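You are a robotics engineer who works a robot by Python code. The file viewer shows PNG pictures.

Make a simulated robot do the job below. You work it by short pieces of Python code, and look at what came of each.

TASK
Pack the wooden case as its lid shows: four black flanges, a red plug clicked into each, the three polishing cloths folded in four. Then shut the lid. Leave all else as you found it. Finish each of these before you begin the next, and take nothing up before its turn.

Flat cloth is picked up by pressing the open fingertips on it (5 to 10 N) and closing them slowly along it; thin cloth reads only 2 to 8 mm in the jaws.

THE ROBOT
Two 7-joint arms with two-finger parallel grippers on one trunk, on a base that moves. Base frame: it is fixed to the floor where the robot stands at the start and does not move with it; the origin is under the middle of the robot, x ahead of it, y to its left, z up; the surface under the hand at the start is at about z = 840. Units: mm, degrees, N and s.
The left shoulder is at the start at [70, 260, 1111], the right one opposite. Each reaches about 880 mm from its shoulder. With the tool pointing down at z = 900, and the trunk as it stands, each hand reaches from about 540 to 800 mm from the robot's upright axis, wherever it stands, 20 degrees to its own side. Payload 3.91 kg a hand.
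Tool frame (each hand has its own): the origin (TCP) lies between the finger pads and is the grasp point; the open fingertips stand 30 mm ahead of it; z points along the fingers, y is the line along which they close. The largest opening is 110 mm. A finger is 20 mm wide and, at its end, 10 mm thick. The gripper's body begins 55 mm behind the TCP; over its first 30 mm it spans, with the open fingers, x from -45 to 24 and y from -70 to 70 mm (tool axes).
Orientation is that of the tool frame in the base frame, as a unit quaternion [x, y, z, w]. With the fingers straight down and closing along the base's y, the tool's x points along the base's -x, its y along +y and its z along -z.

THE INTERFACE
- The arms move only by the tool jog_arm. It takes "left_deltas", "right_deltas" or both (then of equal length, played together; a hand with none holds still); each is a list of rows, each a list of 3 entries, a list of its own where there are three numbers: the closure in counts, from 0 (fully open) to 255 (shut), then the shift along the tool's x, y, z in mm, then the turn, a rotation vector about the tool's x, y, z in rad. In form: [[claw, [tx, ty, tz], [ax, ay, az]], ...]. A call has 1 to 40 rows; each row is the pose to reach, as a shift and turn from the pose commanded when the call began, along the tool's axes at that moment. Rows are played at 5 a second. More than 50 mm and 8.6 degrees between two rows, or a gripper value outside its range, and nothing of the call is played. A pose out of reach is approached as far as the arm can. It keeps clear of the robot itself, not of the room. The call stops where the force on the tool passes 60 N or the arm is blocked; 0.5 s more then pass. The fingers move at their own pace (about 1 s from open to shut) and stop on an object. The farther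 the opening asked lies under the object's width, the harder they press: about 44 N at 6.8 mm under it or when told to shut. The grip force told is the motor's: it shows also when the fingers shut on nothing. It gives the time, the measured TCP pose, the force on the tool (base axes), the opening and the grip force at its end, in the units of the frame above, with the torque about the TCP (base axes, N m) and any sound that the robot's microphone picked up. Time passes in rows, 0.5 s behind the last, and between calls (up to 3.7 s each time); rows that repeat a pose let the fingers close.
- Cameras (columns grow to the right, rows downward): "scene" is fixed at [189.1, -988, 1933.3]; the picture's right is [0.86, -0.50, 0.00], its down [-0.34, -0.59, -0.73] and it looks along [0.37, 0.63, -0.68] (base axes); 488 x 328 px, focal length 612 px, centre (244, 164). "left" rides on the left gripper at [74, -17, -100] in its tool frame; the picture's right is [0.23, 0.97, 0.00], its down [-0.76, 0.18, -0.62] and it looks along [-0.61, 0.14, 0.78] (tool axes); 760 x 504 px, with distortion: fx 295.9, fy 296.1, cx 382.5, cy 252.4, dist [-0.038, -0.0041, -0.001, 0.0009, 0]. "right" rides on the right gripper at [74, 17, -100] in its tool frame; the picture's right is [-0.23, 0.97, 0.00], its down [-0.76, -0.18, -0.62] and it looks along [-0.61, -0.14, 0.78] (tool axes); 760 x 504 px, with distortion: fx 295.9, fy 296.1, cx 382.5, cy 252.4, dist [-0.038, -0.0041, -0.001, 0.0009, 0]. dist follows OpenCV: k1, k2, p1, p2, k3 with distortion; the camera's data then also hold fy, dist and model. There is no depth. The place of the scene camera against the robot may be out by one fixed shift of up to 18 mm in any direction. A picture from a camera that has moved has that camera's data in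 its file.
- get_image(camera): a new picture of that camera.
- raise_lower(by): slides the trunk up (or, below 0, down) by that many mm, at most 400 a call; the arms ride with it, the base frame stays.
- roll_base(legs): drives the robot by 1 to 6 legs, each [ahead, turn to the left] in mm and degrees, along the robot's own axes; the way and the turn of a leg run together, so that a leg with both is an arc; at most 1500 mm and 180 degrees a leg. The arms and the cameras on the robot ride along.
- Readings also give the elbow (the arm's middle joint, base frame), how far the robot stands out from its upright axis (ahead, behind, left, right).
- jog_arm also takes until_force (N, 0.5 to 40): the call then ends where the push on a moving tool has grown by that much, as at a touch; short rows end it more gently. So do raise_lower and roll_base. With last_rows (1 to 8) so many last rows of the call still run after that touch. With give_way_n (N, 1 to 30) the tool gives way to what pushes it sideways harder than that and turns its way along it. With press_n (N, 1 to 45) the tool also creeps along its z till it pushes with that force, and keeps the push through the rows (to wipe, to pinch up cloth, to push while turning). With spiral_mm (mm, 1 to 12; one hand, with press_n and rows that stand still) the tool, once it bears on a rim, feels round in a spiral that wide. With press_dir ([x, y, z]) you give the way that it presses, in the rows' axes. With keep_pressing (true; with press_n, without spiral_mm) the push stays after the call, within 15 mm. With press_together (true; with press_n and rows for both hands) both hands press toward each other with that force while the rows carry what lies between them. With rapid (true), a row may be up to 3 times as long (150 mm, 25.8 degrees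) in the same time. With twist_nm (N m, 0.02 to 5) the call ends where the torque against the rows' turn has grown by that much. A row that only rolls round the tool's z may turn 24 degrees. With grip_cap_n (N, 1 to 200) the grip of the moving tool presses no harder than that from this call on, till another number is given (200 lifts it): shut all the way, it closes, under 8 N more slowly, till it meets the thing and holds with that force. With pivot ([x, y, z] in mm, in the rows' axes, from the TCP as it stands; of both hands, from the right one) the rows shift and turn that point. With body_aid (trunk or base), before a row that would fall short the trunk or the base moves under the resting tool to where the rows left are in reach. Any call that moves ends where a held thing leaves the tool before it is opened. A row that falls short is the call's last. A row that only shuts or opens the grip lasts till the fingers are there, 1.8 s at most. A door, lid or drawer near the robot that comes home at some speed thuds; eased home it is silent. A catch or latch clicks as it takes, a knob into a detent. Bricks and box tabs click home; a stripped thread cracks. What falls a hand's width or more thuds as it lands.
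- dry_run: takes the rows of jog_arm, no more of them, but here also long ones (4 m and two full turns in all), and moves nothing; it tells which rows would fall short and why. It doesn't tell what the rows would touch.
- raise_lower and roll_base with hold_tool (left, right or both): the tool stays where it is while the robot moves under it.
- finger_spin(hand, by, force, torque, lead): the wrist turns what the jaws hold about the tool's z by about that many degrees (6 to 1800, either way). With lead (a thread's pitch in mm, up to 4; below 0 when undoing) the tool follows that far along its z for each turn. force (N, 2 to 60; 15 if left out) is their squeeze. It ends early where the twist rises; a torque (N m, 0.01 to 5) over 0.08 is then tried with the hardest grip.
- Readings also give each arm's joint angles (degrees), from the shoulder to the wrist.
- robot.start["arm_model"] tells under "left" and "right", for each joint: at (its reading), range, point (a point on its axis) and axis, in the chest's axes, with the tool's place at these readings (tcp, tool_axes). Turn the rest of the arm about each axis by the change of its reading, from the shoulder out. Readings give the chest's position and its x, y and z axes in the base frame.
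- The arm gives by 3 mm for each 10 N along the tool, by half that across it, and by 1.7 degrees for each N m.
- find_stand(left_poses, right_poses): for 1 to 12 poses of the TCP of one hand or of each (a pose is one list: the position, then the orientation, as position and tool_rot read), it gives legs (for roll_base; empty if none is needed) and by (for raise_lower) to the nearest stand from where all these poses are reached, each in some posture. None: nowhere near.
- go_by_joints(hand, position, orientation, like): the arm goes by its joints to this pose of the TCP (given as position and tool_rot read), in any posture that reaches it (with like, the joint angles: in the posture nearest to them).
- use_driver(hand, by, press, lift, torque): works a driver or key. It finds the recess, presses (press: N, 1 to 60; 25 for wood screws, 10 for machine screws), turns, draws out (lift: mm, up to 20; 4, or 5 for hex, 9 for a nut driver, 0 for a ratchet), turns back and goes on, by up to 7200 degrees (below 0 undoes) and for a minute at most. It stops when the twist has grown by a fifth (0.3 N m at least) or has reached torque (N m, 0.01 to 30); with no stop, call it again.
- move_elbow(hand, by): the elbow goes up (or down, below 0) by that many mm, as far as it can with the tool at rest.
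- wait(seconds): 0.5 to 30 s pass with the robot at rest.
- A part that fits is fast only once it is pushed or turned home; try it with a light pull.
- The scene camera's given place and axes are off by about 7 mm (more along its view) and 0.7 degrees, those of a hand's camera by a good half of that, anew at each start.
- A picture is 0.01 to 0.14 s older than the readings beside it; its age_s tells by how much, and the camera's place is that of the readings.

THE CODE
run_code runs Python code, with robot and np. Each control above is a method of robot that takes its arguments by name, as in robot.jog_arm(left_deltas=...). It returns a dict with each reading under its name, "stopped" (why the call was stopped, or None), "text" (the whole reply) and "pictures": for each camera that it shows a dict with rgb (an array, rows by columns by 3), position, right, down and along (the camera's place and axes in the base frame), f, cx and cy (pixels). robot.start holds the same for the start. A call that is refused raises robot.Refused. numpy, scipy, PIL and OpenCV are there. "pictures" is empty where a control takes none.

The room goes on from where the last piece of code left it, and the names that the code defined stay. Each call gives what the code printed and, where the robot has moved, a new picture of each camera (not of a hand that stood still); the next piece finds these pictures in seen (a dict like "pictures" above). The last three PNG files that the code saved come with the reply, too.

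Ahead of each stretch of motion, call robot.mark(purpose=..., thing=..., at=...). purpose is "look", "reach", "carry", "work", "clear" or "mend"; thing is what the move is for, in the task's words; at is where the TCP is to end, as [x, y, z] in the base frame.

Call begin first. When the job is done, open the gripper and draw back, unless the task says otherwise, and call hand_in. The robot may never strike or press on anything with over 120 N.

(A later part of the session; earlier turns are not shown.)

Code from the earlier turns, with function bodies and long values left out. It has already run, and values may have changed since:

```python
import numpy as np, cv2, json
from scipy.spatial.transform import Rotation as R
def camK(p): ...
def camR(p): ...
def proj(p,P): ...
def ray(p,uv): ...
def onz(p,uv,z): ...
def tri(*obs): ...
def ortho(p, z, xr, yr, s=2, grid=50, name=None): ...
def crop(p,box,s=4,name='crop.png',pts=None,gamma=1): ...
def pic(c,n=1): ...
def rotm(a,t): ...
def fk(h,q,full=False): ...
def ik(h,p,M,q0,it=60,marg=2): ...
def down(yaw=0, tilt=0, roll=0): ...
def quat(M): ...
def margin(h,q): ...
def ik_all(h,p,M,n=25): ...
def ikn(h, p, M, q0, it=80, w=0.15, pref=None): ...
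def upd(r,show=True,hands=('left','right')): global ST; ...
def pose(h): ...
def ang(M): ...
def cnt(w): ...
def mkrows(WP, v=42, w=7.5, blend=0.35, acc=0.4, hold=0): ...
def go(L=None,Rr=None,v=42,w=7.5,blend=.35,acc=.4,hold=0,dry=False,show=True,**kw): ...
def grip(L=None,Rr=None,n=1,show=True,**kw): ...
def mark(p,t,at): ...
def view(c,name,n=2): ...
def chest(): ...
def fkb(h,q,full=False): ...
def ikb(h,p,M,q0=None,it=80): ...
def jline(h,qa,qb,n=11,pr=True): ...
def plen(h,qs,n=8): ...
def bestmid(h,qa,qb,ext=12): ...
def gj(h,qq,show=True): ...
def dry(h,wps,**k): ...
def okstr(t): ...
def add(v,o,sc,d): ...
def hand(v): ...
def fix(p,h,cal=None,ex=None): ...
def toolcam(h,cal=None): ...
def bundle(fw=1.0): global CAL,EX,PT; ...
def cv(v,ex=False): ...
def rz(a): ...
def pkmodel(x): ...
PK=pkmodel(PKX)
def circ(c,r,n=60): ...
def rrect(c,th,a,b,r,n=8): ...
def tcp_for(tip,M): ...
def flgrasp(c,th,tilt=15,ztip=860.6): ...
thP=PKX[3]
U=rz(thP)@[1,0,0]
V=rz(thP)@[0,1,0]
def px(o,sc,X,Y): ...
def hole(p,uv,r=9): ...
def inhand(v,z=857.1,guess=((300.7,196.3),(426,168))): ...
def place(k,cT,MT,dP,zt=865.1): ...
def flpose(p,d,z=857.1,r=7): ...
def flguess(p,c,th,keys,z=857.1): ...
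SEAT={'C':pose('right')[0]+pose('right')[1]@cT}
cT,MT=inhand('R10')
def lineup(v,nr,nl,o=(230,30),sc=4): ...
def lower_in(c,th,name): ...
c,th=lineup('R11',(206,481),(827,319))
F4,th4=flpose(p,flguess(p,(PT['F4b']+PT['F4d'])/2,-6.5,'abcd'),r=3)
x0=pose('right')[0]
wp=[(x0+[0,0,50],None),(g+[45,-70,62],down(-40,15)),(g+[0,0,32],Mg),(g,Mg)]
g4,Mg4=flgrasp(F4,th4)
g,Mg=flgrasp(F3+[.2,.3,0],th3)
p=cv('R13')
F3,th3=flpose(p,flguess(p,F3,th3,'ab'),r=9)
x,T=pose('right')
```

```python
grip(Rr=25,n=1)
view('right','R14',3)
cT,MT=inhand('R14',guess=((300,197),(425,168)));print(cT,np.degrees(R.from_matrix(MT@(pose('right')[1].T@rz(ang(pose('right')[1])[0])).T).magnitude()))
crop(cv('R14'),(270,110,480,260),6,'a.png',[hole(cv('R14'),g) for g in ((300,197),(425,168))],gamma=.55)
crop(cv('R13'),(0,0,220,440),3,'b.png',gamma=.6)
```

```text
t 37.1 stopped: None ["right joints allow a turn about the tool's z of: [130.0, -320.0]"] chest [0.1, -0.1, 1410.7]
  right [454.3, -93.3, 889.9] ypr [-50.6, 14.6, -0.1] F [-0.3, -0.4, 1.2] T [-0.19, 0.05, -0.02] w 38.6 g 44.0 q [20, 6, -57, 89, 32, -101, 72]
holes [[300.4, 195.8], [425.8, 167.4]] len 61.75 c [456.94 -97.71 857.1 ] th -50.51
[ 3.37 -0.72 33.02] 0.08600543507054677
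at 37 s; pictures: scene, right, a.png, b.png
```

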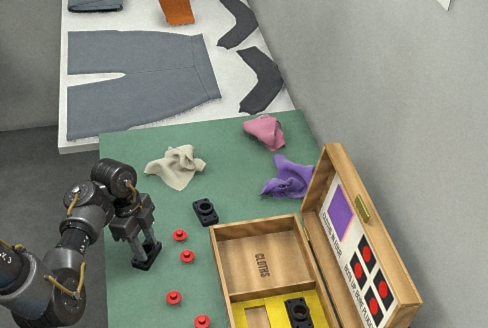

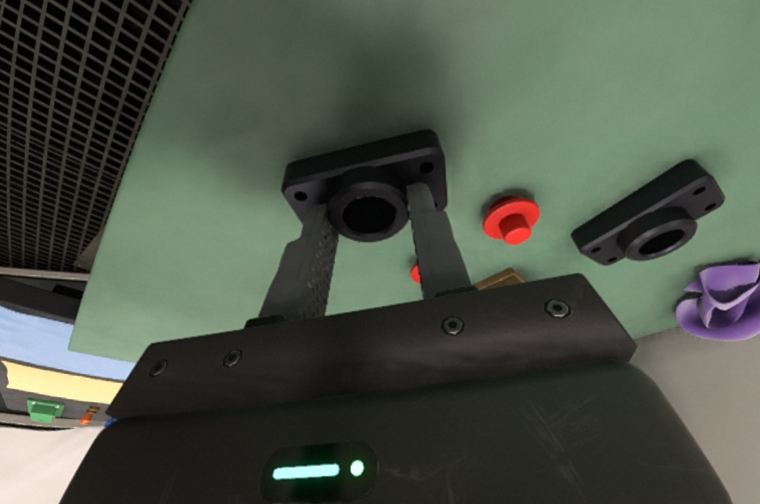

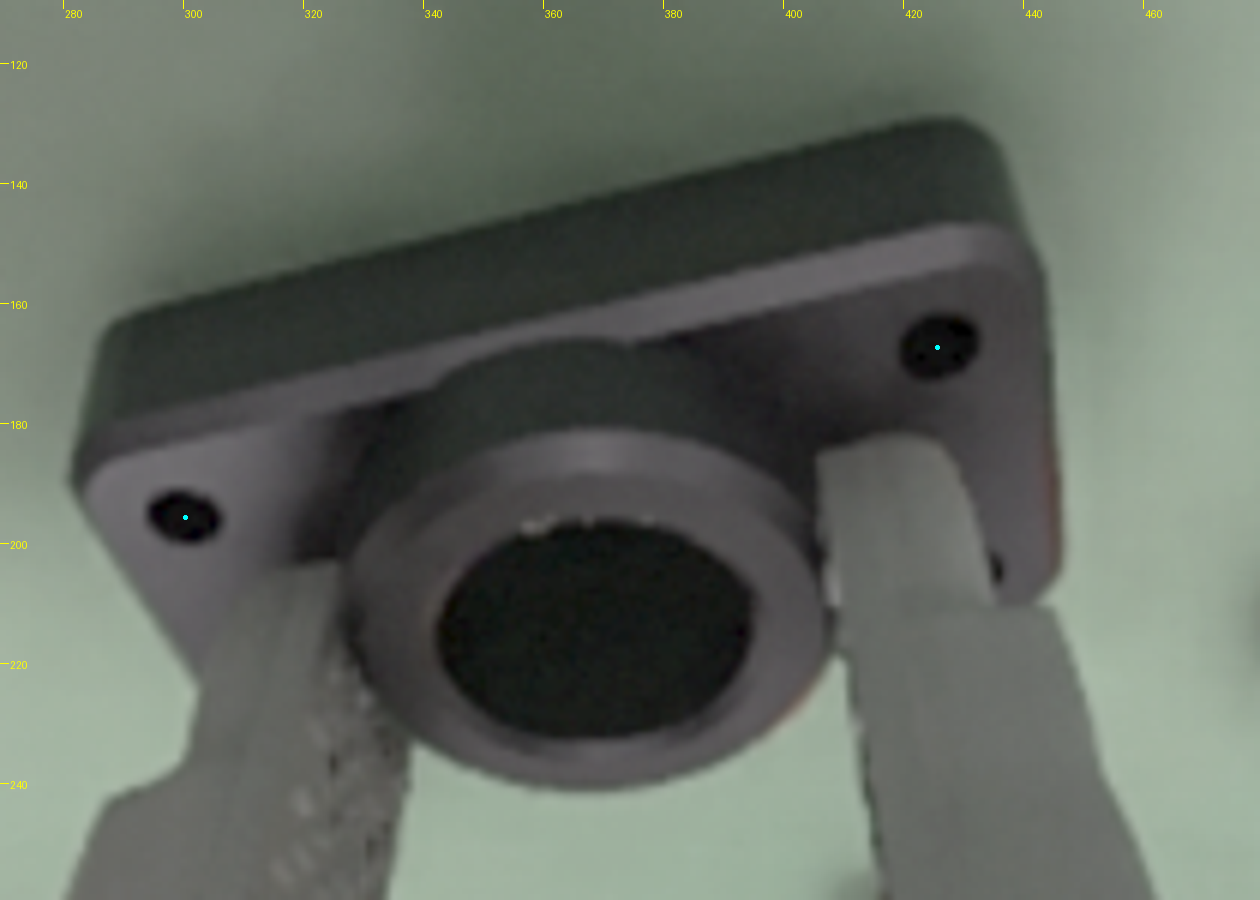

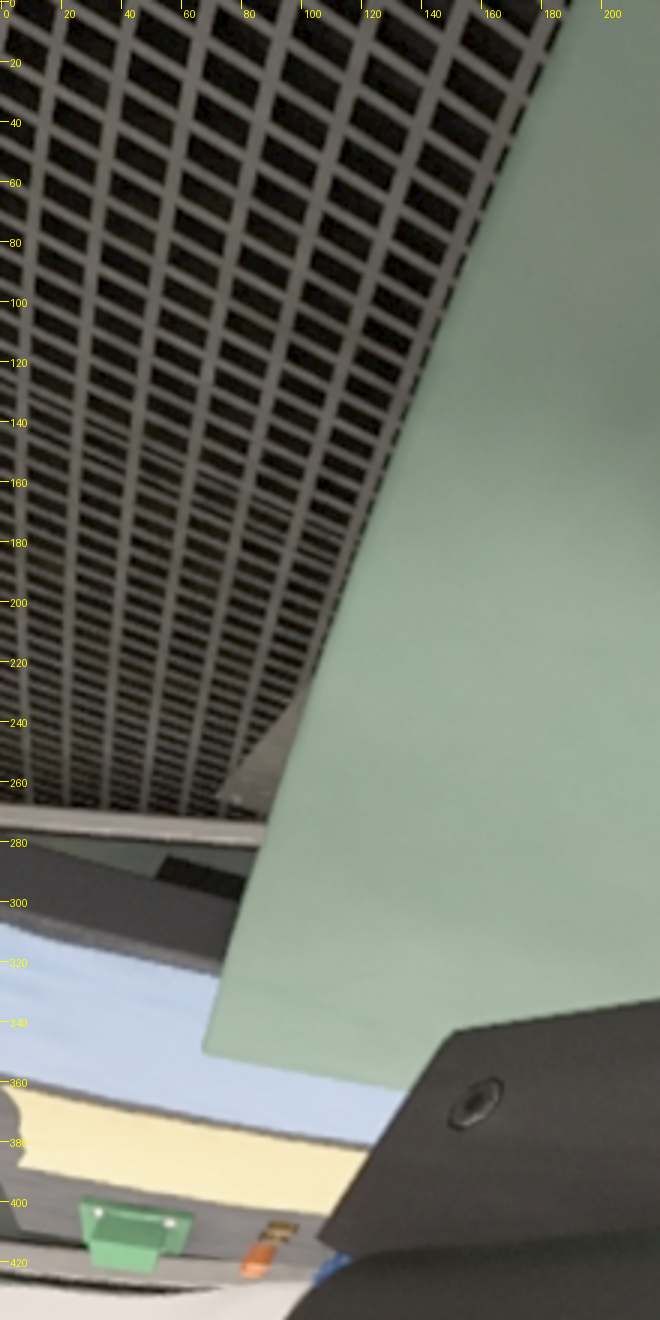

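```python
dP=(SEAT['C']-PK['C']+SEAT['D']-PK['D'])/2;dP[2]=0;print(dP@U,dP@V)
gp,Mp=place('A',cT,MT,dP)
x0=pose('right')[0]
wp=[(x0+[4,-6,42],None),(gp-70*U+110*V+[0,0,70],down(-24,15)),(gp+10*V+[0,0,66],Mp),(gp+[0,0,24],Mp)]
print(dry('right',wp))
mark('carry','black flange 3',gp)
go(Rr=wp,v=[30,40,40,26])
view('right','R15',3)
p=cv('R15')
pts=np.r_[tuple(rrect(PK[k]+dP,thP,44,82,.1,2) for k in 'ABCD')]
crop(p,(230,30,560,290),4,'a.png',proj(p,pts),gamma=.6)
print([hole(p,g) for g in ((300.7,196.3),(426,168))])
```

```text
0.5407316847176172 1.4084220332324402
[14] every row is in reach
t 40.6 stopped: None ["right joints allow a turn about the tool's z of: [330.0, -280.0]"] chest [0.9, -0.8, 1410.6]
  right [544.9, -483.5, 922.2] ypr [-18.3, 15.1, -0.0] F [0.0, 0.3, -4.6] T [-0.03, 0.0, -0.02] w 38.6 g 43.5 q [21, 7, 24, 81, 16, -87, -23]
[array([300.32, 195.84]), array([425.94, 167.45])]
at 41 s; pictures: scene, right, a.png
```

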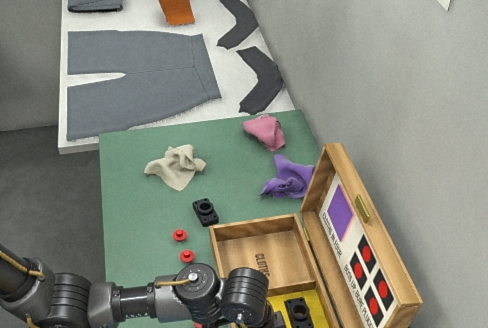

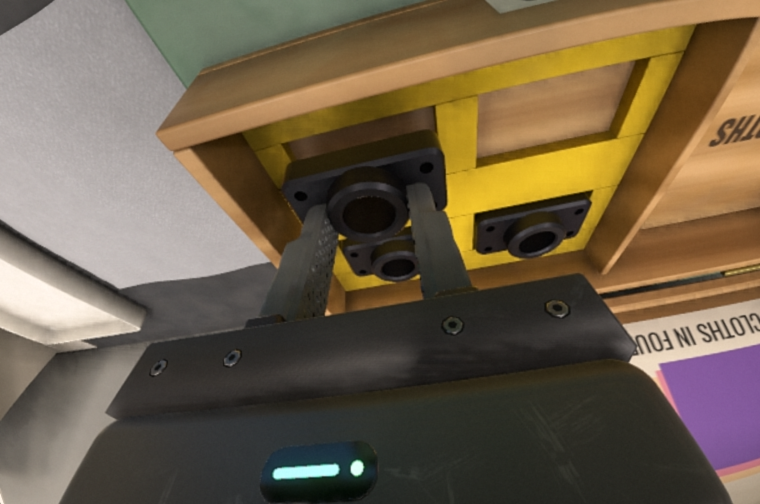

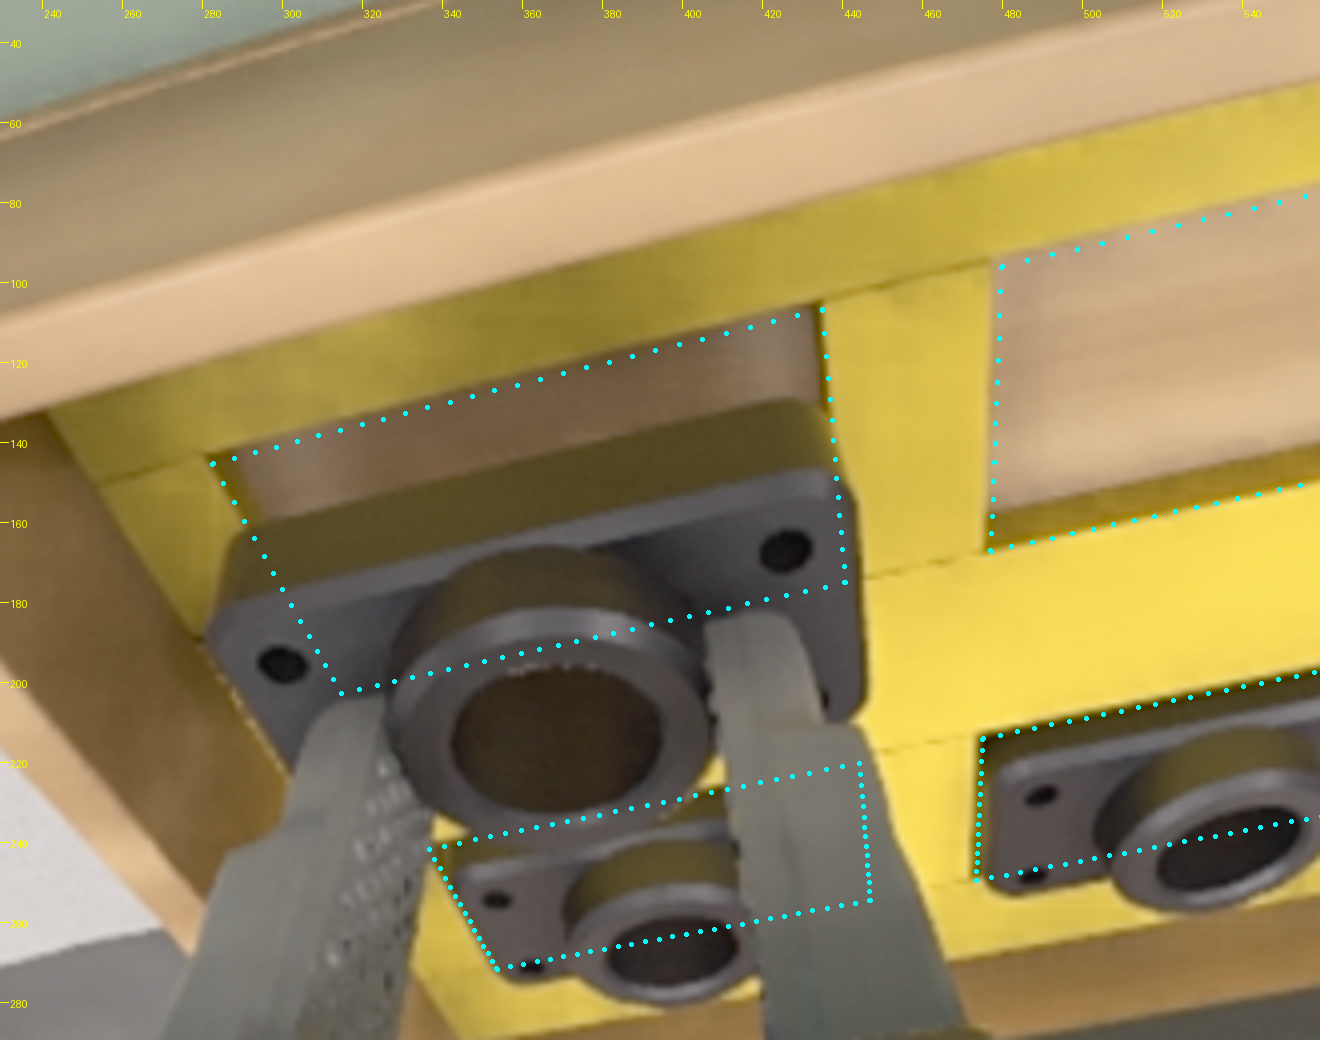

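```python
c,th=lineup('R15',(205,457),(821,300))
lower_in(c,th,'black flange 3')
view('right','R16',2)
crop(cv('R16'),(230,70,560,290),4,'a.png',gamma=.6)
x0,T0=pose('right')
if x0[2]<899.5:
    SEAT['A']=x0+T0@cT
    g,Mg=flgrasp(F4+[.6,.6,0],th4)
    mark('clear','black flange 3',x0+[0,0,50])
    grip(Rr=54,show=False)
    wp=[(x0+[0,0,52],None),(g+[-5,-40,62],Mg),(g+[0,0,32],Mg),(g,Mg)]
    t=dry('right',wp);print(t)
    if 'every' in t:
        mark('reach','black flange 4',g)
        go(Rr=wp,v=[36,42,30,15])
        view('right','R17',2)
        p=cv('R17');F4,th4=flpose(p,flguess(p,F4,th4,'ab'),r=8);x,T=pose('right');print(T.T@(F4-x))
```

```text
len 82.3 th -18.36 c [ 548.71 -485.16  856.8 ]
shift [ -0.76   0.68 -24.3 ]
t 42.6 stopped: stopped in row 7 (right hand): the force on the tool changed by as much as was asked; the commanded pose now lies on the row's line, as far along as the tool got ["right joints allow a turn about the tool's z of: [330.0, -280.0]", "stopped in row 7 (right hand): the force on the tool changed by as much as was asked; the commanded pose now lies on the row's line, as far along as the tool got"] chest [1.2, -1.4, 1410.5]
  right [544.2, -483.0, 905.8] ypr [-19.0, 14.4, -0.0] F [-0.1, 0.0, -4.5] T [0.0, -0.02, 0.0] w 38.6 g 43.6 q [21, 6, 24, 78, 16, -85, -23]
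at 43 s; pictures: scene, right, a.png
```

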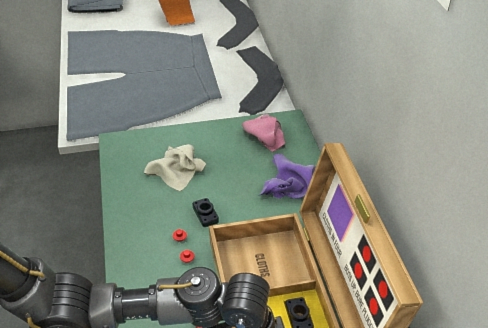

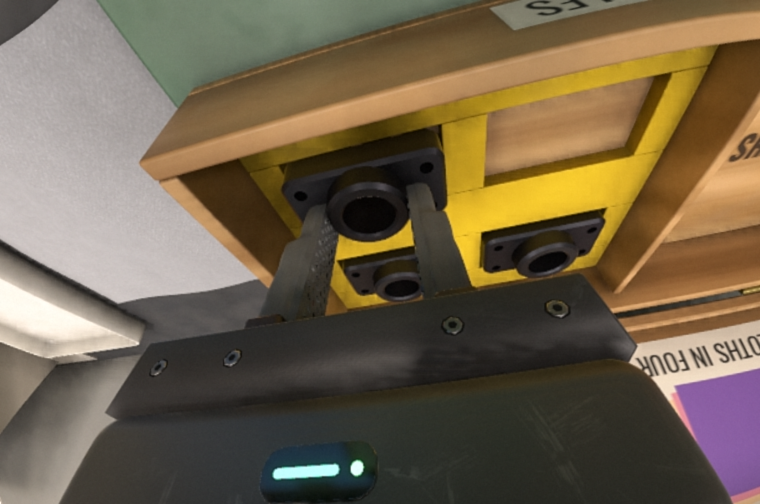

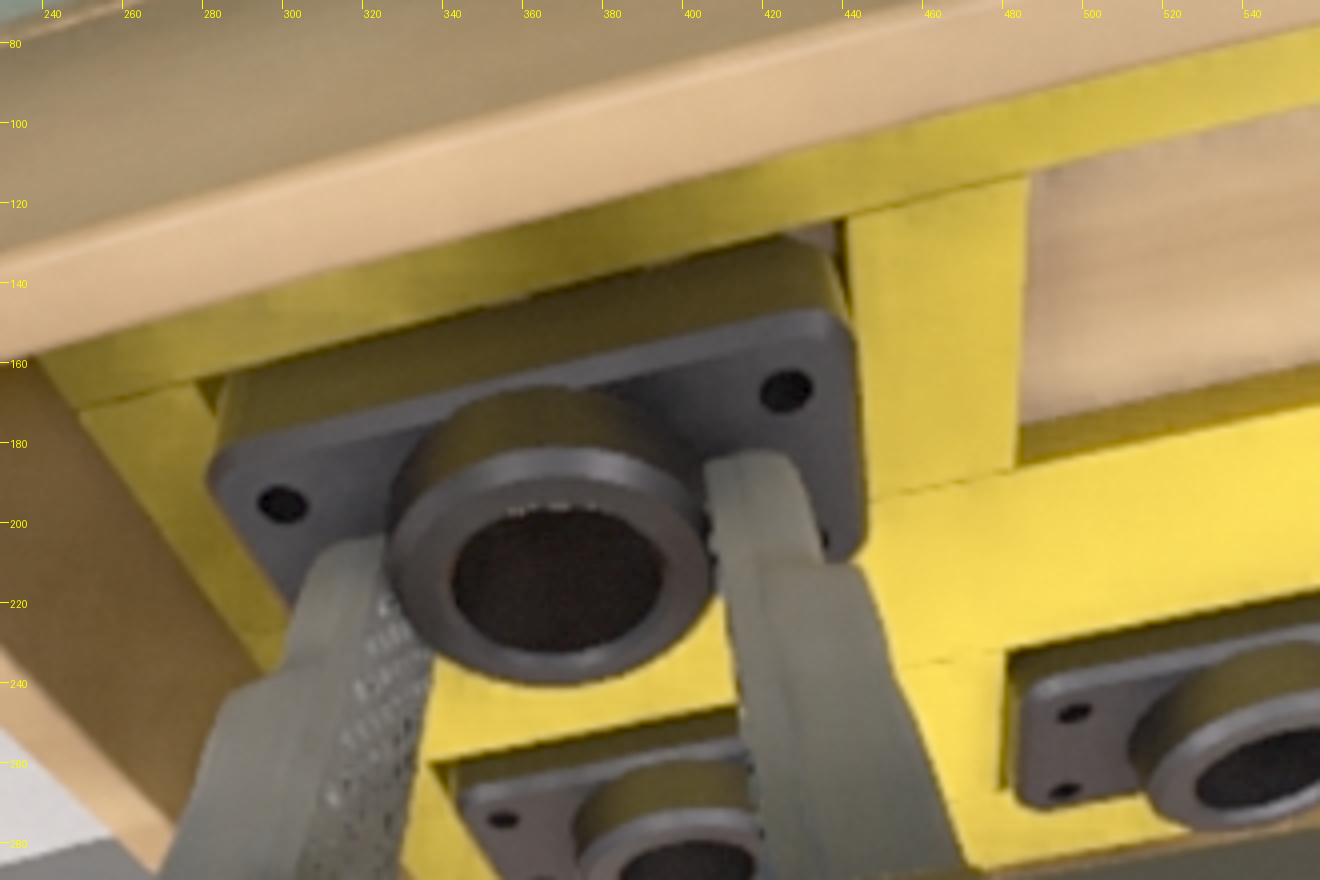

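```python
c,th=lineup('R16',(192,381),(849,217),o=(230,70))
x,T=pose('right');cf=x+T@cT;print('to go',(c-cf)@U,(c-cf)@V)
M=rz(thP)@MT.T;gp=np.r_[(c+.3*U)[:2],865.1]-M@cT;print(gp-x)
go(Rr=[(np.r_[gp[:2],x[2]+.5],M),(gp-[0,0,1.6],M)],v=3.5,until_force=6,blend=.2)
view('right','R16b',2)
crop(cv('R16b'),(230,70,560,290),4,'a.png',gamma=.6)
x0,T0=pose('right')
if x0[2]<899.5:
    SEAT['A']=x0+T0@cT
    g,Mg=flgrasp(F4+[.6,.6,0],th4)
    mark('clear','black flange 3',x0+[0,0,50])
    grip(Rr=54,show=False)
    wp=[(x0+[0,0,52],None),(g+[-5,-40,62],Mg),(g+[0,0,32],Mg),(g,Mg)]
    t=dry('right',wp);print(t)
    if 'every' in t:
        mark('reach','black flange 4',g)
        go(Rr=wp,v=[36,42,30,15])
        view('right','R17',2)
        p=cv('R17');F4,th4=flpose(p,flguess(p,F4,th4,'ab'),r=8);x,T=pose('right');print(T.T@(F4-x))
```

```text
len 82.7 th -18.61 c [ 548.85 -484.54  856.8 ]
to go -0.06628435021272526 0.7966753334340687
[ 0.35  0.7  -7.9 ]
t 44.0 stopped: None ["right joints allow a turn about the tool's z of: [330.0, -280.0]"] chest [0.7, -0.6, 1410.7]
  right [544.5, -482.0, 898.4] ypr [-18.5, 14.5, 0.0] F [0.0, 0.3, -4.8] T [-0.04, -0.01, -0.02] w 38.6 g 43.7 q [21, 6, 25, 77, 16, -84, -24]
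[16] every row is in reach
t 49.6 stopped: None ["right joints allow a turn about the tool's z of: [40.0, -340.0]"] chest [-0.4, 0.1, 1410.9]
  right [628.7, -44.3, 889.8] ypr [-5.8, 15.3, -0.0] F [1.0, 0.9, 3.8] T [-0.02, 0.01, -0.03] w 53.7 g 0.1 q [36, -9, -29, 50, -4, -73, 39]
c [635.83 -45.71] th -6.08 res 0.05
[ 1.65 -0.67 33.45]
at 50 s; pictures: scene, right, a.png
```

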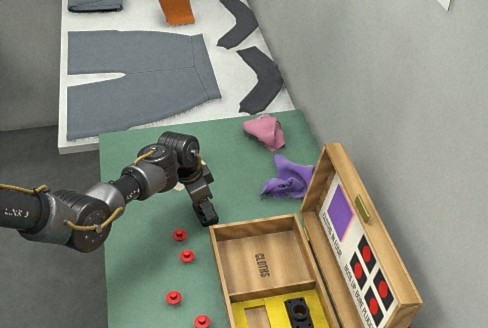

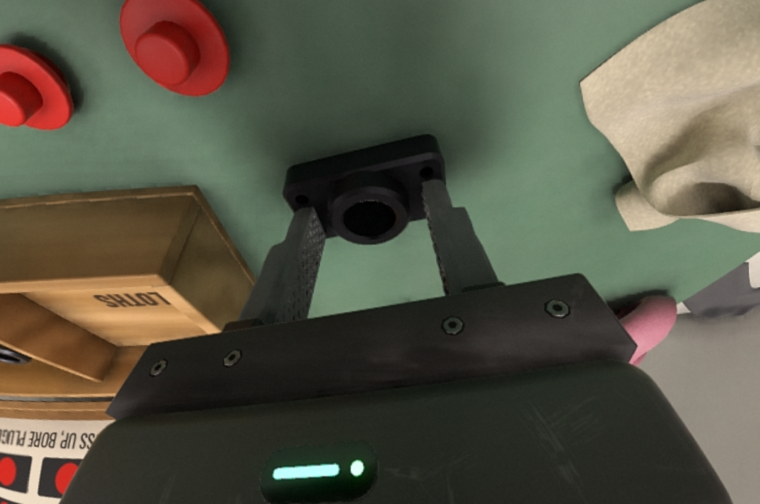

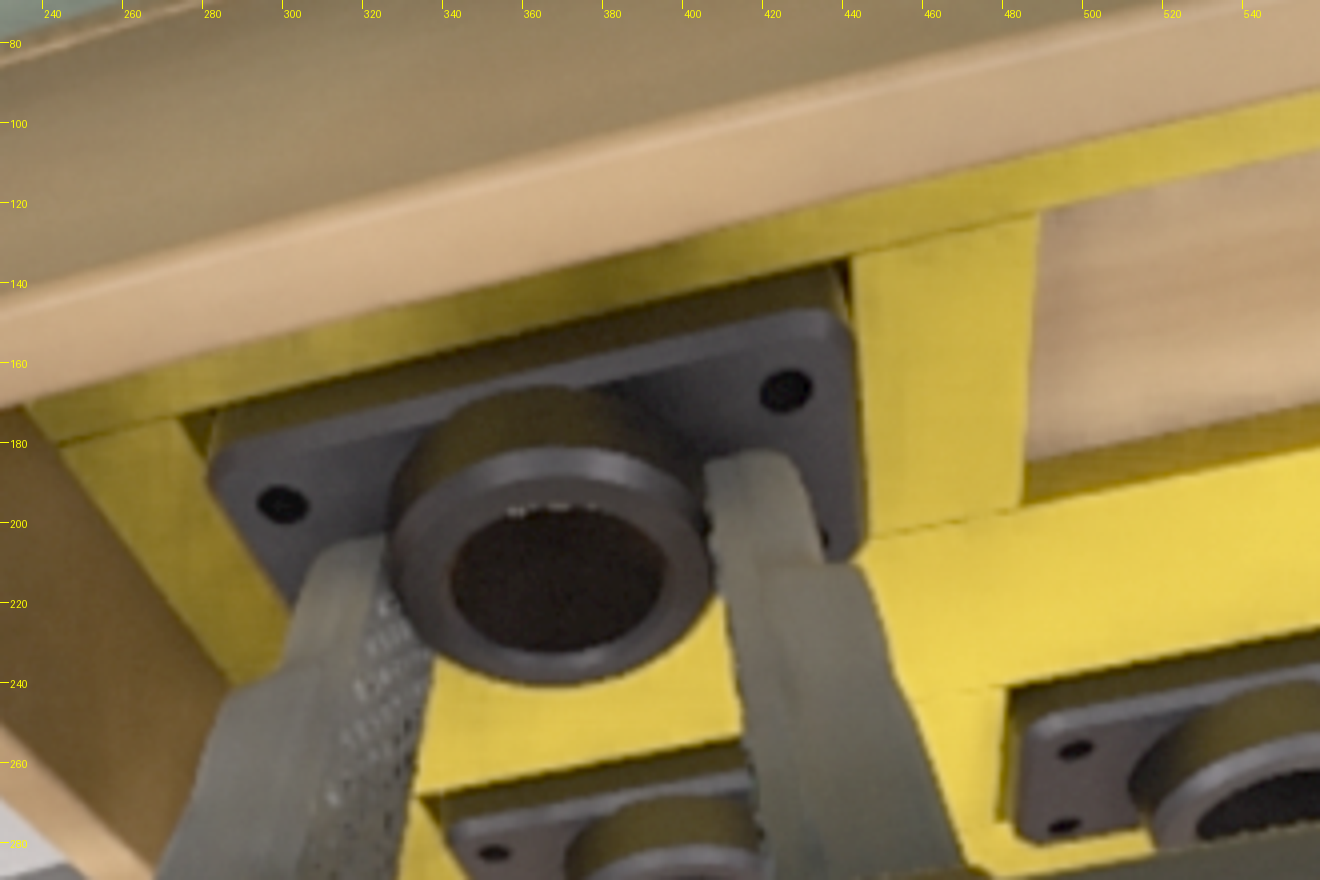

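```python
grip(Rr=25,n=1)
view('right','R18',3)
cT,MT=inhand('R18',guess=((301,199),(425,171)));print(cT)
dP=np.mean([SEAT[k]-PK[k] for k in 'ACD'],0);dP[2]=0;print(dP@U,dP@V)
gp,Mp=place('B',cT,MT,dP)
x0=pose('right')[0]
wp=[(x0+[0,0,82],None),(gp+25*V+[0,0,70],Mp),(gp+[0,0,22],Mp)]
print(dry('right',wp))
mark('carry','black flange 4',gp)
go(Rr=wp,v=[32,42,26],blend=.3)
view('right','R19',3)
p=cv('R19')
pts=np.r_[tuple(rrect(PK[k]+dP,thP,44,82,.1,2) for k in 'ABCD')]
crop(p,(230,30,560,290),4,'a.png',proj(p,pts),gamma=.6)
print([hole(p,g) for g in ((301,199),(425,171))])
```

```text
t 50.1 stopped: None ["right joints allow a turn about the tool's z of: [40.0, -340.0]"] chest [-0.2, 0.0, 1410.8]
  right [629.2, -43.6, 889.9] ypr [-5.8, 15.3, -0.2] F [0.0, 0.6, 3.9] T [0.02, 0.05, -0.08] w 38.6 g 44.0 q [36, -9, -29, 50, -3, -73, 39]
holes [[303.5, 199.6], [425.7, 172.3]] len 60.99 c [636.49 -44.81 857.1 ] th -5.74
[ 1.55 -0.39 33.58]
0.3691609592332298 1.5493207404303622
[14] every row is in reach
t 53.4 stopped: None ["right joints allow a turn about the tool's z of: [320.0, -300.0]"] chest [0.7, -0.7, 1410.8]
  right [576.4, -384.6, 918.1] ypr [-18.3, 15.0, -0.4] F [0.3, 0.5, -4.7] T [-0.07, 0.04, -0.03] w 38.6 g 43.9 q [20, 7, 12, 81, -10, -87, 16]
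[array([302.47, 199.33]), array([425.1 , 172.34])]
at 53 s; pictures: scene, right, a.png
```

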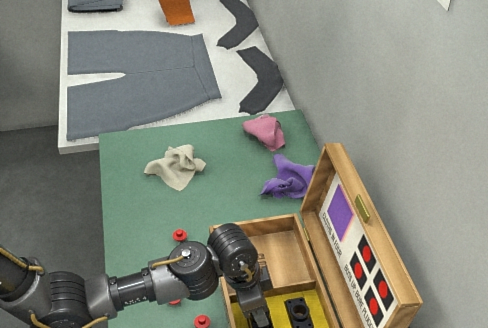

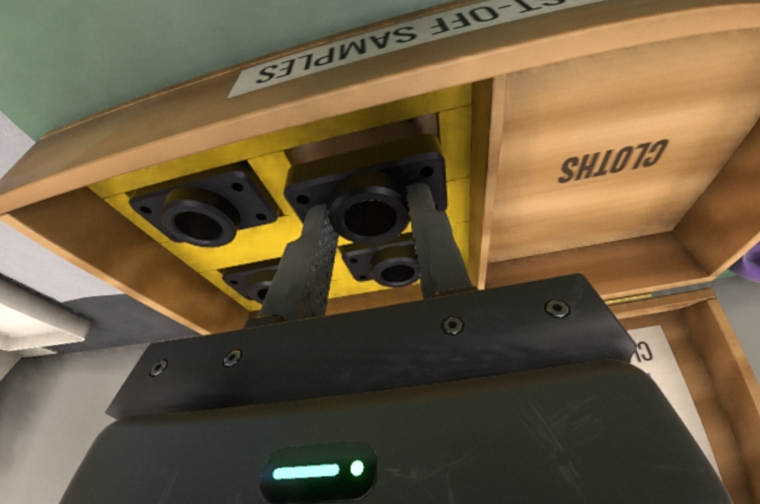

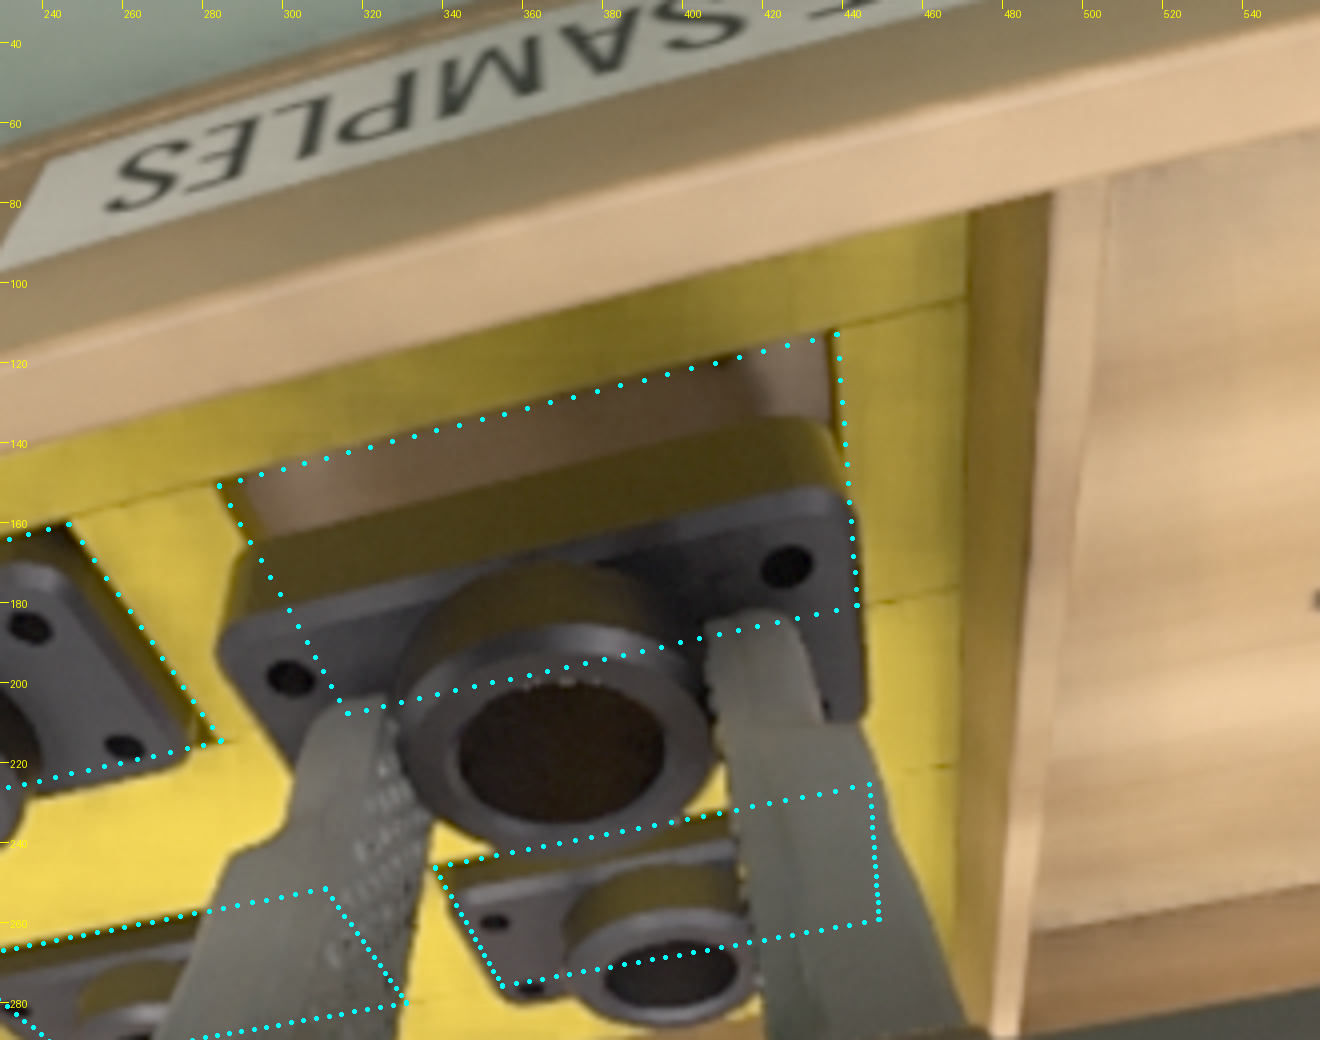

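```python
cT[1]=-.75
c,th=lineup('R19',(215,484),(838,330))
lower_in(c+.2*U,th,'black flange 4')
view('right','R20',3)
crop(cv('R20'),(230,70,560,290),4,'a.png',gamma=.6)
crop(cv('R13'),(400,180,560,300),8,'b.png',gamma=.8)
crop(cv('R17'),(0,0,250,140),6,'c.png',gamma=.7)
```

```text
len 82.5 th -18.32 c [ 582.33 -386.3   856.8 ]
shift [ -0.6    1.38 -20.2 ]
t 55.2 stopped: None ["right joints allow a turn about the tool's z of: [320.0, -330.0]"] chest [0.7, -0.5, 1410.8]
  right [575.7, -383.5, 897.9] ypr [-18.3, 15.6, -0.0] F [0.9, 0.7, -1.6] T [-0.1, 0.11, -0.05] w 38.6 g 44.4 q [19, 7, 11, 78, -10, -83, 16]
at 55 s; pictures: scene, right, a.png, b.png, c.png
```

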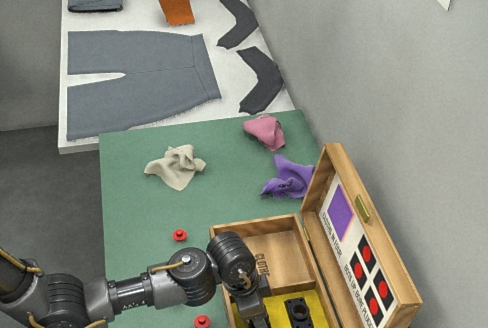

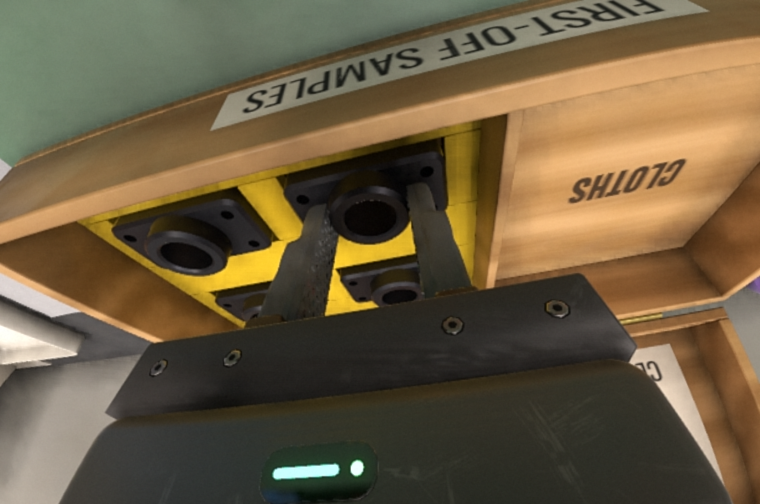

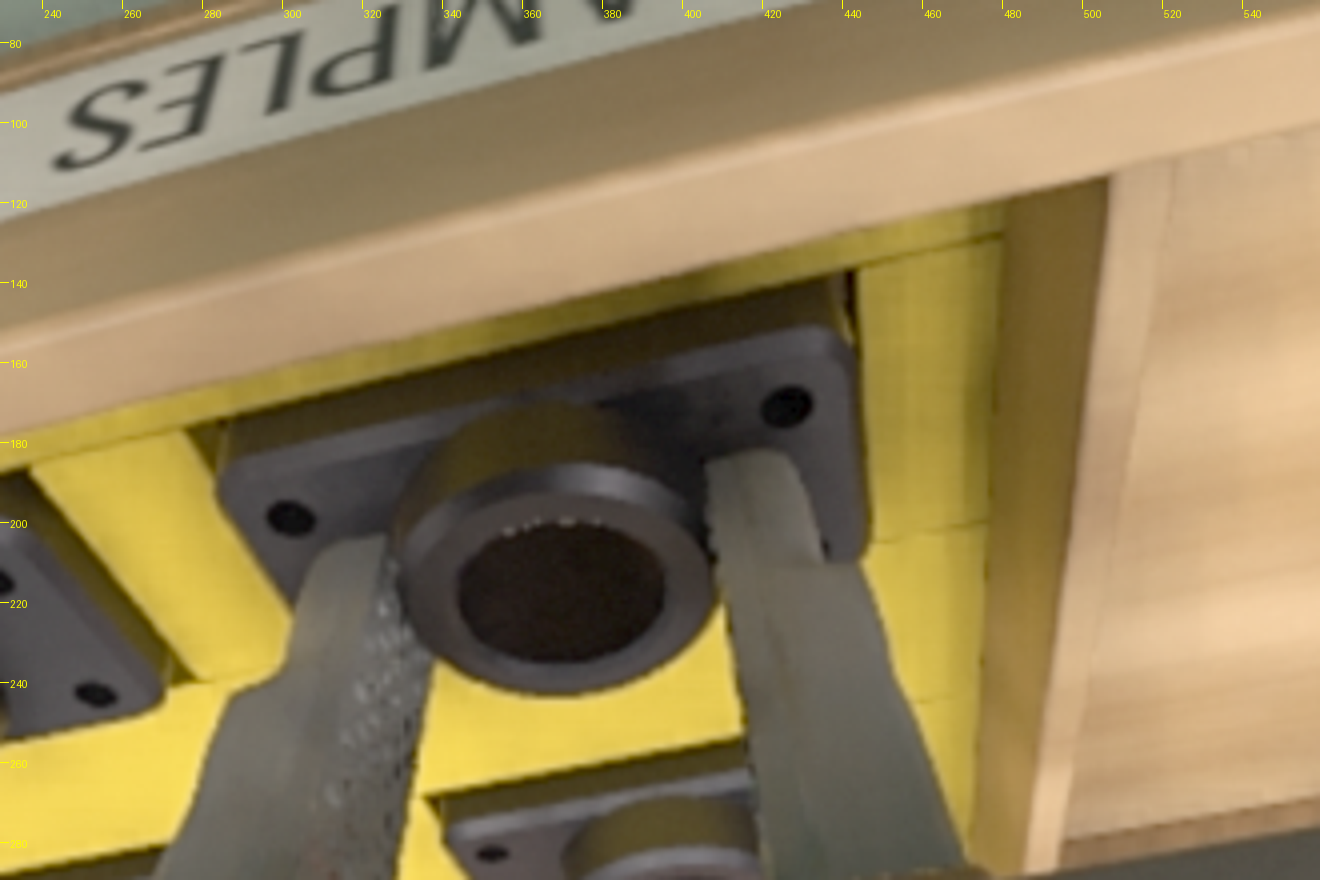

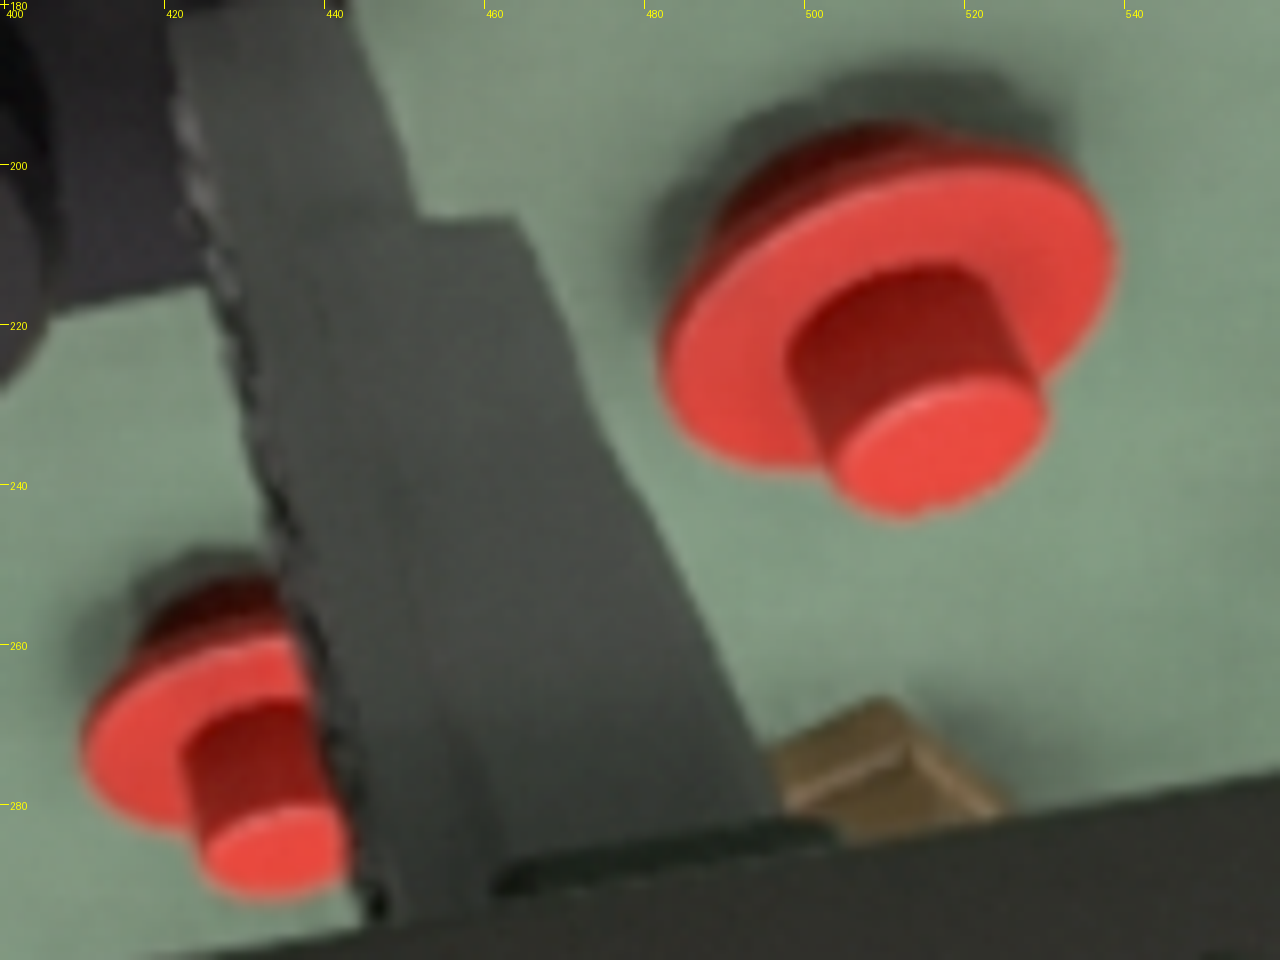

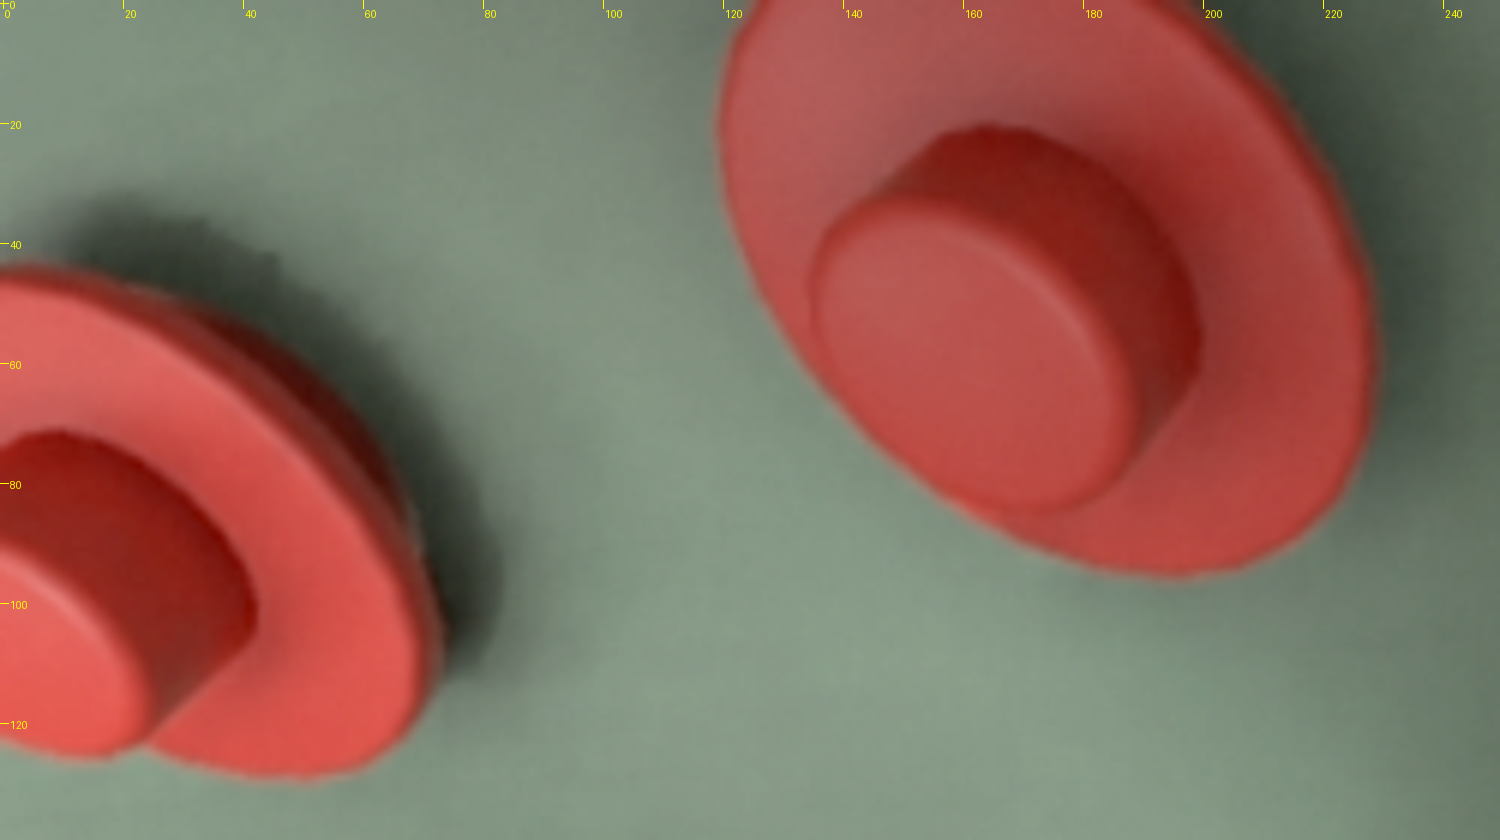

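```python
SEAT['B']=pose('right')[0]+pose('right')[1]@cT
def redmask(p):
    a=p['rgb'].astype(float);return (a[...,0]-a[...,1])/(a[...,0]+a[...,1]+20)
PLG=dict(rk=7.6,zk=21.5,rc=17,zc=10.5,tc=2,rs=12.8)
def plugsil(p,c,M=np.eye(3),g=None,box=None,ss=4):
    g=g or PLG;im=np.zeros(((box[3]-box[1])*ss,(box[2]-box[0])*ss),np.uint8)
    for r,z0,z1 in((g['rk'],g['zc'],g['zk']),(g['rc'],g['zc']-g['tc'],g['zc']),(g['rs'],0,g['zc'])):
        P=np.r_[circ([0,0,z0],r,40),circ([0,0,z1],r,40)]@M.T+c;uv=(proj(p,P)-box[:2]+.5)*ss-.5
        cv2.fillConvexPoly(im,cv2.convexHull((uv*16).astype(np.int32)),255,cv2.LINE_AA,4)
    return cv2.GaussianBlur(cv2.resize(im.astype(np.float32)/255,None,fx=1/ss,fy=1/ss,interpolation=cv2.INTER_AREA),(0,0),.9)
def plugbox(p,c,m=8):
    uv=proj(p,np.r_[circ(c+[0,0,0],18),circ(c+[0,0,11],18),circ(c+[0,0,23],9)]);lo=np.floor(uv.min(0)-m).astype(int);hi=np.ceil(uv.max(0)+m).astype(int)
    return np.array([max(lo[0],0),max(lo[1],0),min(hi[0],760),min(hi[1],504)])
def rm(p,b): return np.clip((redmask(p)[b[1]:b[3],b[0]:b[2]]+.08)/.3,0,1)
PL={k:np.r_[PT[k][:2],840.8] for k in('p1','p2','p3','p4')}
use=[('R13','p4'),('R17','p4'),('R17','p3'),('R3','p2'),('R4','p2'),('R2','p1'),('R3','p3'),('R4','p3'),('R9','p4')]
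B=[plugbox(cv(v),PL[k]) for v,k in use];Ms=[rm(cv(v),b) for (v,k),b in zip(use,B)];Cs=[cv(v) for v,k in use]
keys=['rk','zk','rc','zc','rs']
def res(x):
    g=dict(PLG,**dict(zip(keys,x[:5])));d=x[5:].reshape(-1,2)
    return np.concatenate([(plugsil(p,PL[k]+np.r_[dd,0],g=g,box=b)-m).ravel() for p,(v,k),b,m,dd in zip(Cs,use,B,Ms,d)]+[d.ravel()*.5])
def nj(f,x,h=.25): return np.array([(f(x+h*e)-f(x-h*e))/(2*h) for e in np.eye(len(x))]).T
x=np.r_[[PLG[k] for k in keys],np.zeros(2*len(use))]
for i in range(6): x=x-np.linalg.lstsq(nj(res,x),res(x),rcond=None)[0]
print(dict(zip(keys,x[:5].round(2))));PLG.update(zip(keys,x[:5]))
for (v,k),d in zip(use,x[5:].reshape(-1,2)): print(v,k,PL[k][:2]+d)
p=cv('R13');c=PL['p4']+np.r_[x[5:7],0];g=PLG
crop(p,(470,180,550,255),10,'a.png',proj(p,np.r_[circ(c+[0,0,g['zk']],g['rk'],30),circ(c+[0,0,g['zc']],g['rk'],30),circ(c+[0,0,g['zc']],g['rc']),circ(c,g['rs'])]))
```

```text
{'rk': np.float64(8.04), 'zk': np.float64(22.67), 'rc': np.float64(17.41), 'zc': np.float64(10.26), 'rs': np.float64(12.21)}
R13 p4 [546.   -83.47]
R17 p4 [547.28 -82.03]
R17 p3 [ 534.64 -146.99]
R3 p2 [ 458.08 -237.26]
R4 p2 [ 457.7  -237.81]
R2 p1 [ 484.15 -322.28]
R3 p3 [ 533.12 -149.41]
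R4 p3 [ 532.68 -150.16]
R9 p4 [546.2 -83.9]
at 55 s; pictures: a.png
```

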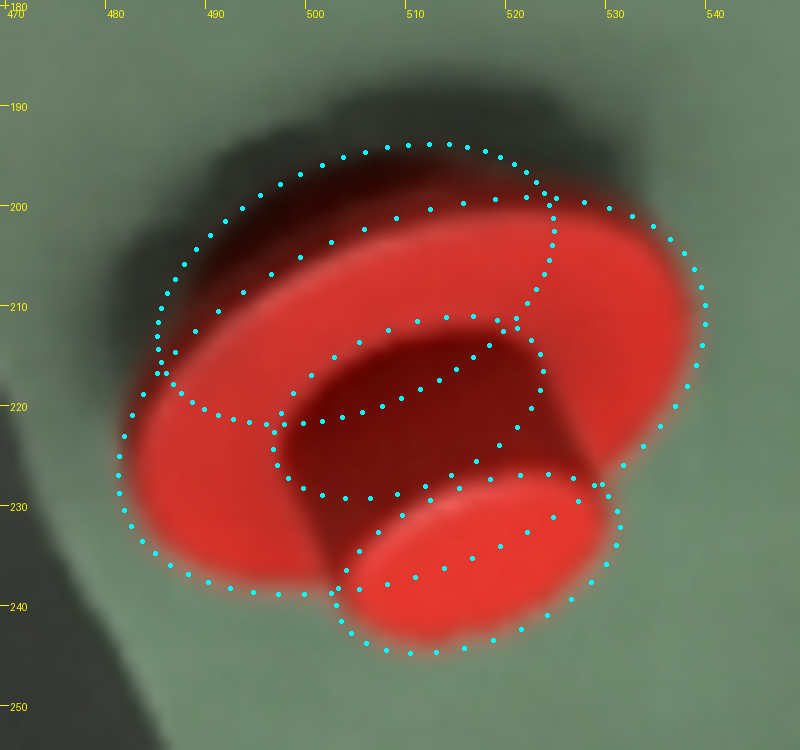

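```python
PL={'p1':np.array([484,-322.3,840.8]),'p2':np.array([458,-237.2,840.8]),'p3':np.array([533.8,-148,840.8]),'p4':np.array([546.7,-82.7,840.8])}
def plgrasp(c,th=thP,tilt=10,ztip=853.8):
    M=down(th,tilt);tip=np.array([c[0],c[1],ztip])+rz(th)@[2.5,.7,0];return tcp_for(tip,M),M
def plugfit(v,c,z=None,M=np.eye(3),mask=None,it=5):
    p=cv(v);c=np.array(c,float);b=plugbox(p,c,10);m=rm(p,b)
    a=p['rgb'][b[1]:b[3],b[0]:b[2]].astype(float)
    W=np.ones_like(m) if mask is None else mask[b[1]:b[3],b[0]:b[2]]
    f=lambda d:((plugsil(p,c+np.r_[d,0],M,box=b)-m)*W).ravel()
    d=np.zeros(2)
    for i in range(it): d=d-np.linalg.lstsq(nj(f,d),f(d),rcond=None)[0]
    return c+np.r_[d,0]
g,Mg=plgrasp(PL['p1']);x0=pose('right')[0]
wp=[(x0+[0,0,48],None),(g+[0,0,62],Mg,32),(g,Mg)]
print(g,dry('right',wp))
for k in 'CD': print(dry('right',[(x0+[0,0,60],None),(np.r_[SEAT[k][:2],935]-7*U,Mg),(np.r_[SEAT[k][:2],900]-7*U,Mg)]))
mark('clear','black flange 4',x0+[0,0,50])
grip(Rr=50,show=False)
mark('reach','red plug 1',g)
go(Rr=wp,v=[36,42,22],blend=.3)
view('right','R21',3)
p=cv('R21');c=PL['p1'];g_=PLG
crop(p,(290,130,450,260),8,'a.png',proj(p,np.r_[circ(c+[0,0,22],7.5,30),circ(c+[0,0,10],17),circ(c,12)]))
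```

```text
[ 481.65 -320.78  883.34] [8] every row is in reach
[9] every row is in reach
[7] every row is in reach
t 58.2 stopped: None ["right joints allow a turn about the tool's z of: [220.0, -250.0]"] chest [0.2, -0.1, 1410.8]
  right [481.6, -320.3, 883.0] ypr [-18.4, 9.8, -0.0] F [-0.1, 0.2, -0.1] T [-0.02, 0.0, -0.01] w 31.6 g 0.0 q [6, 2, 8, 95, -9, -92, 20]
at 58 s; pictures: scene, right, a.png
```

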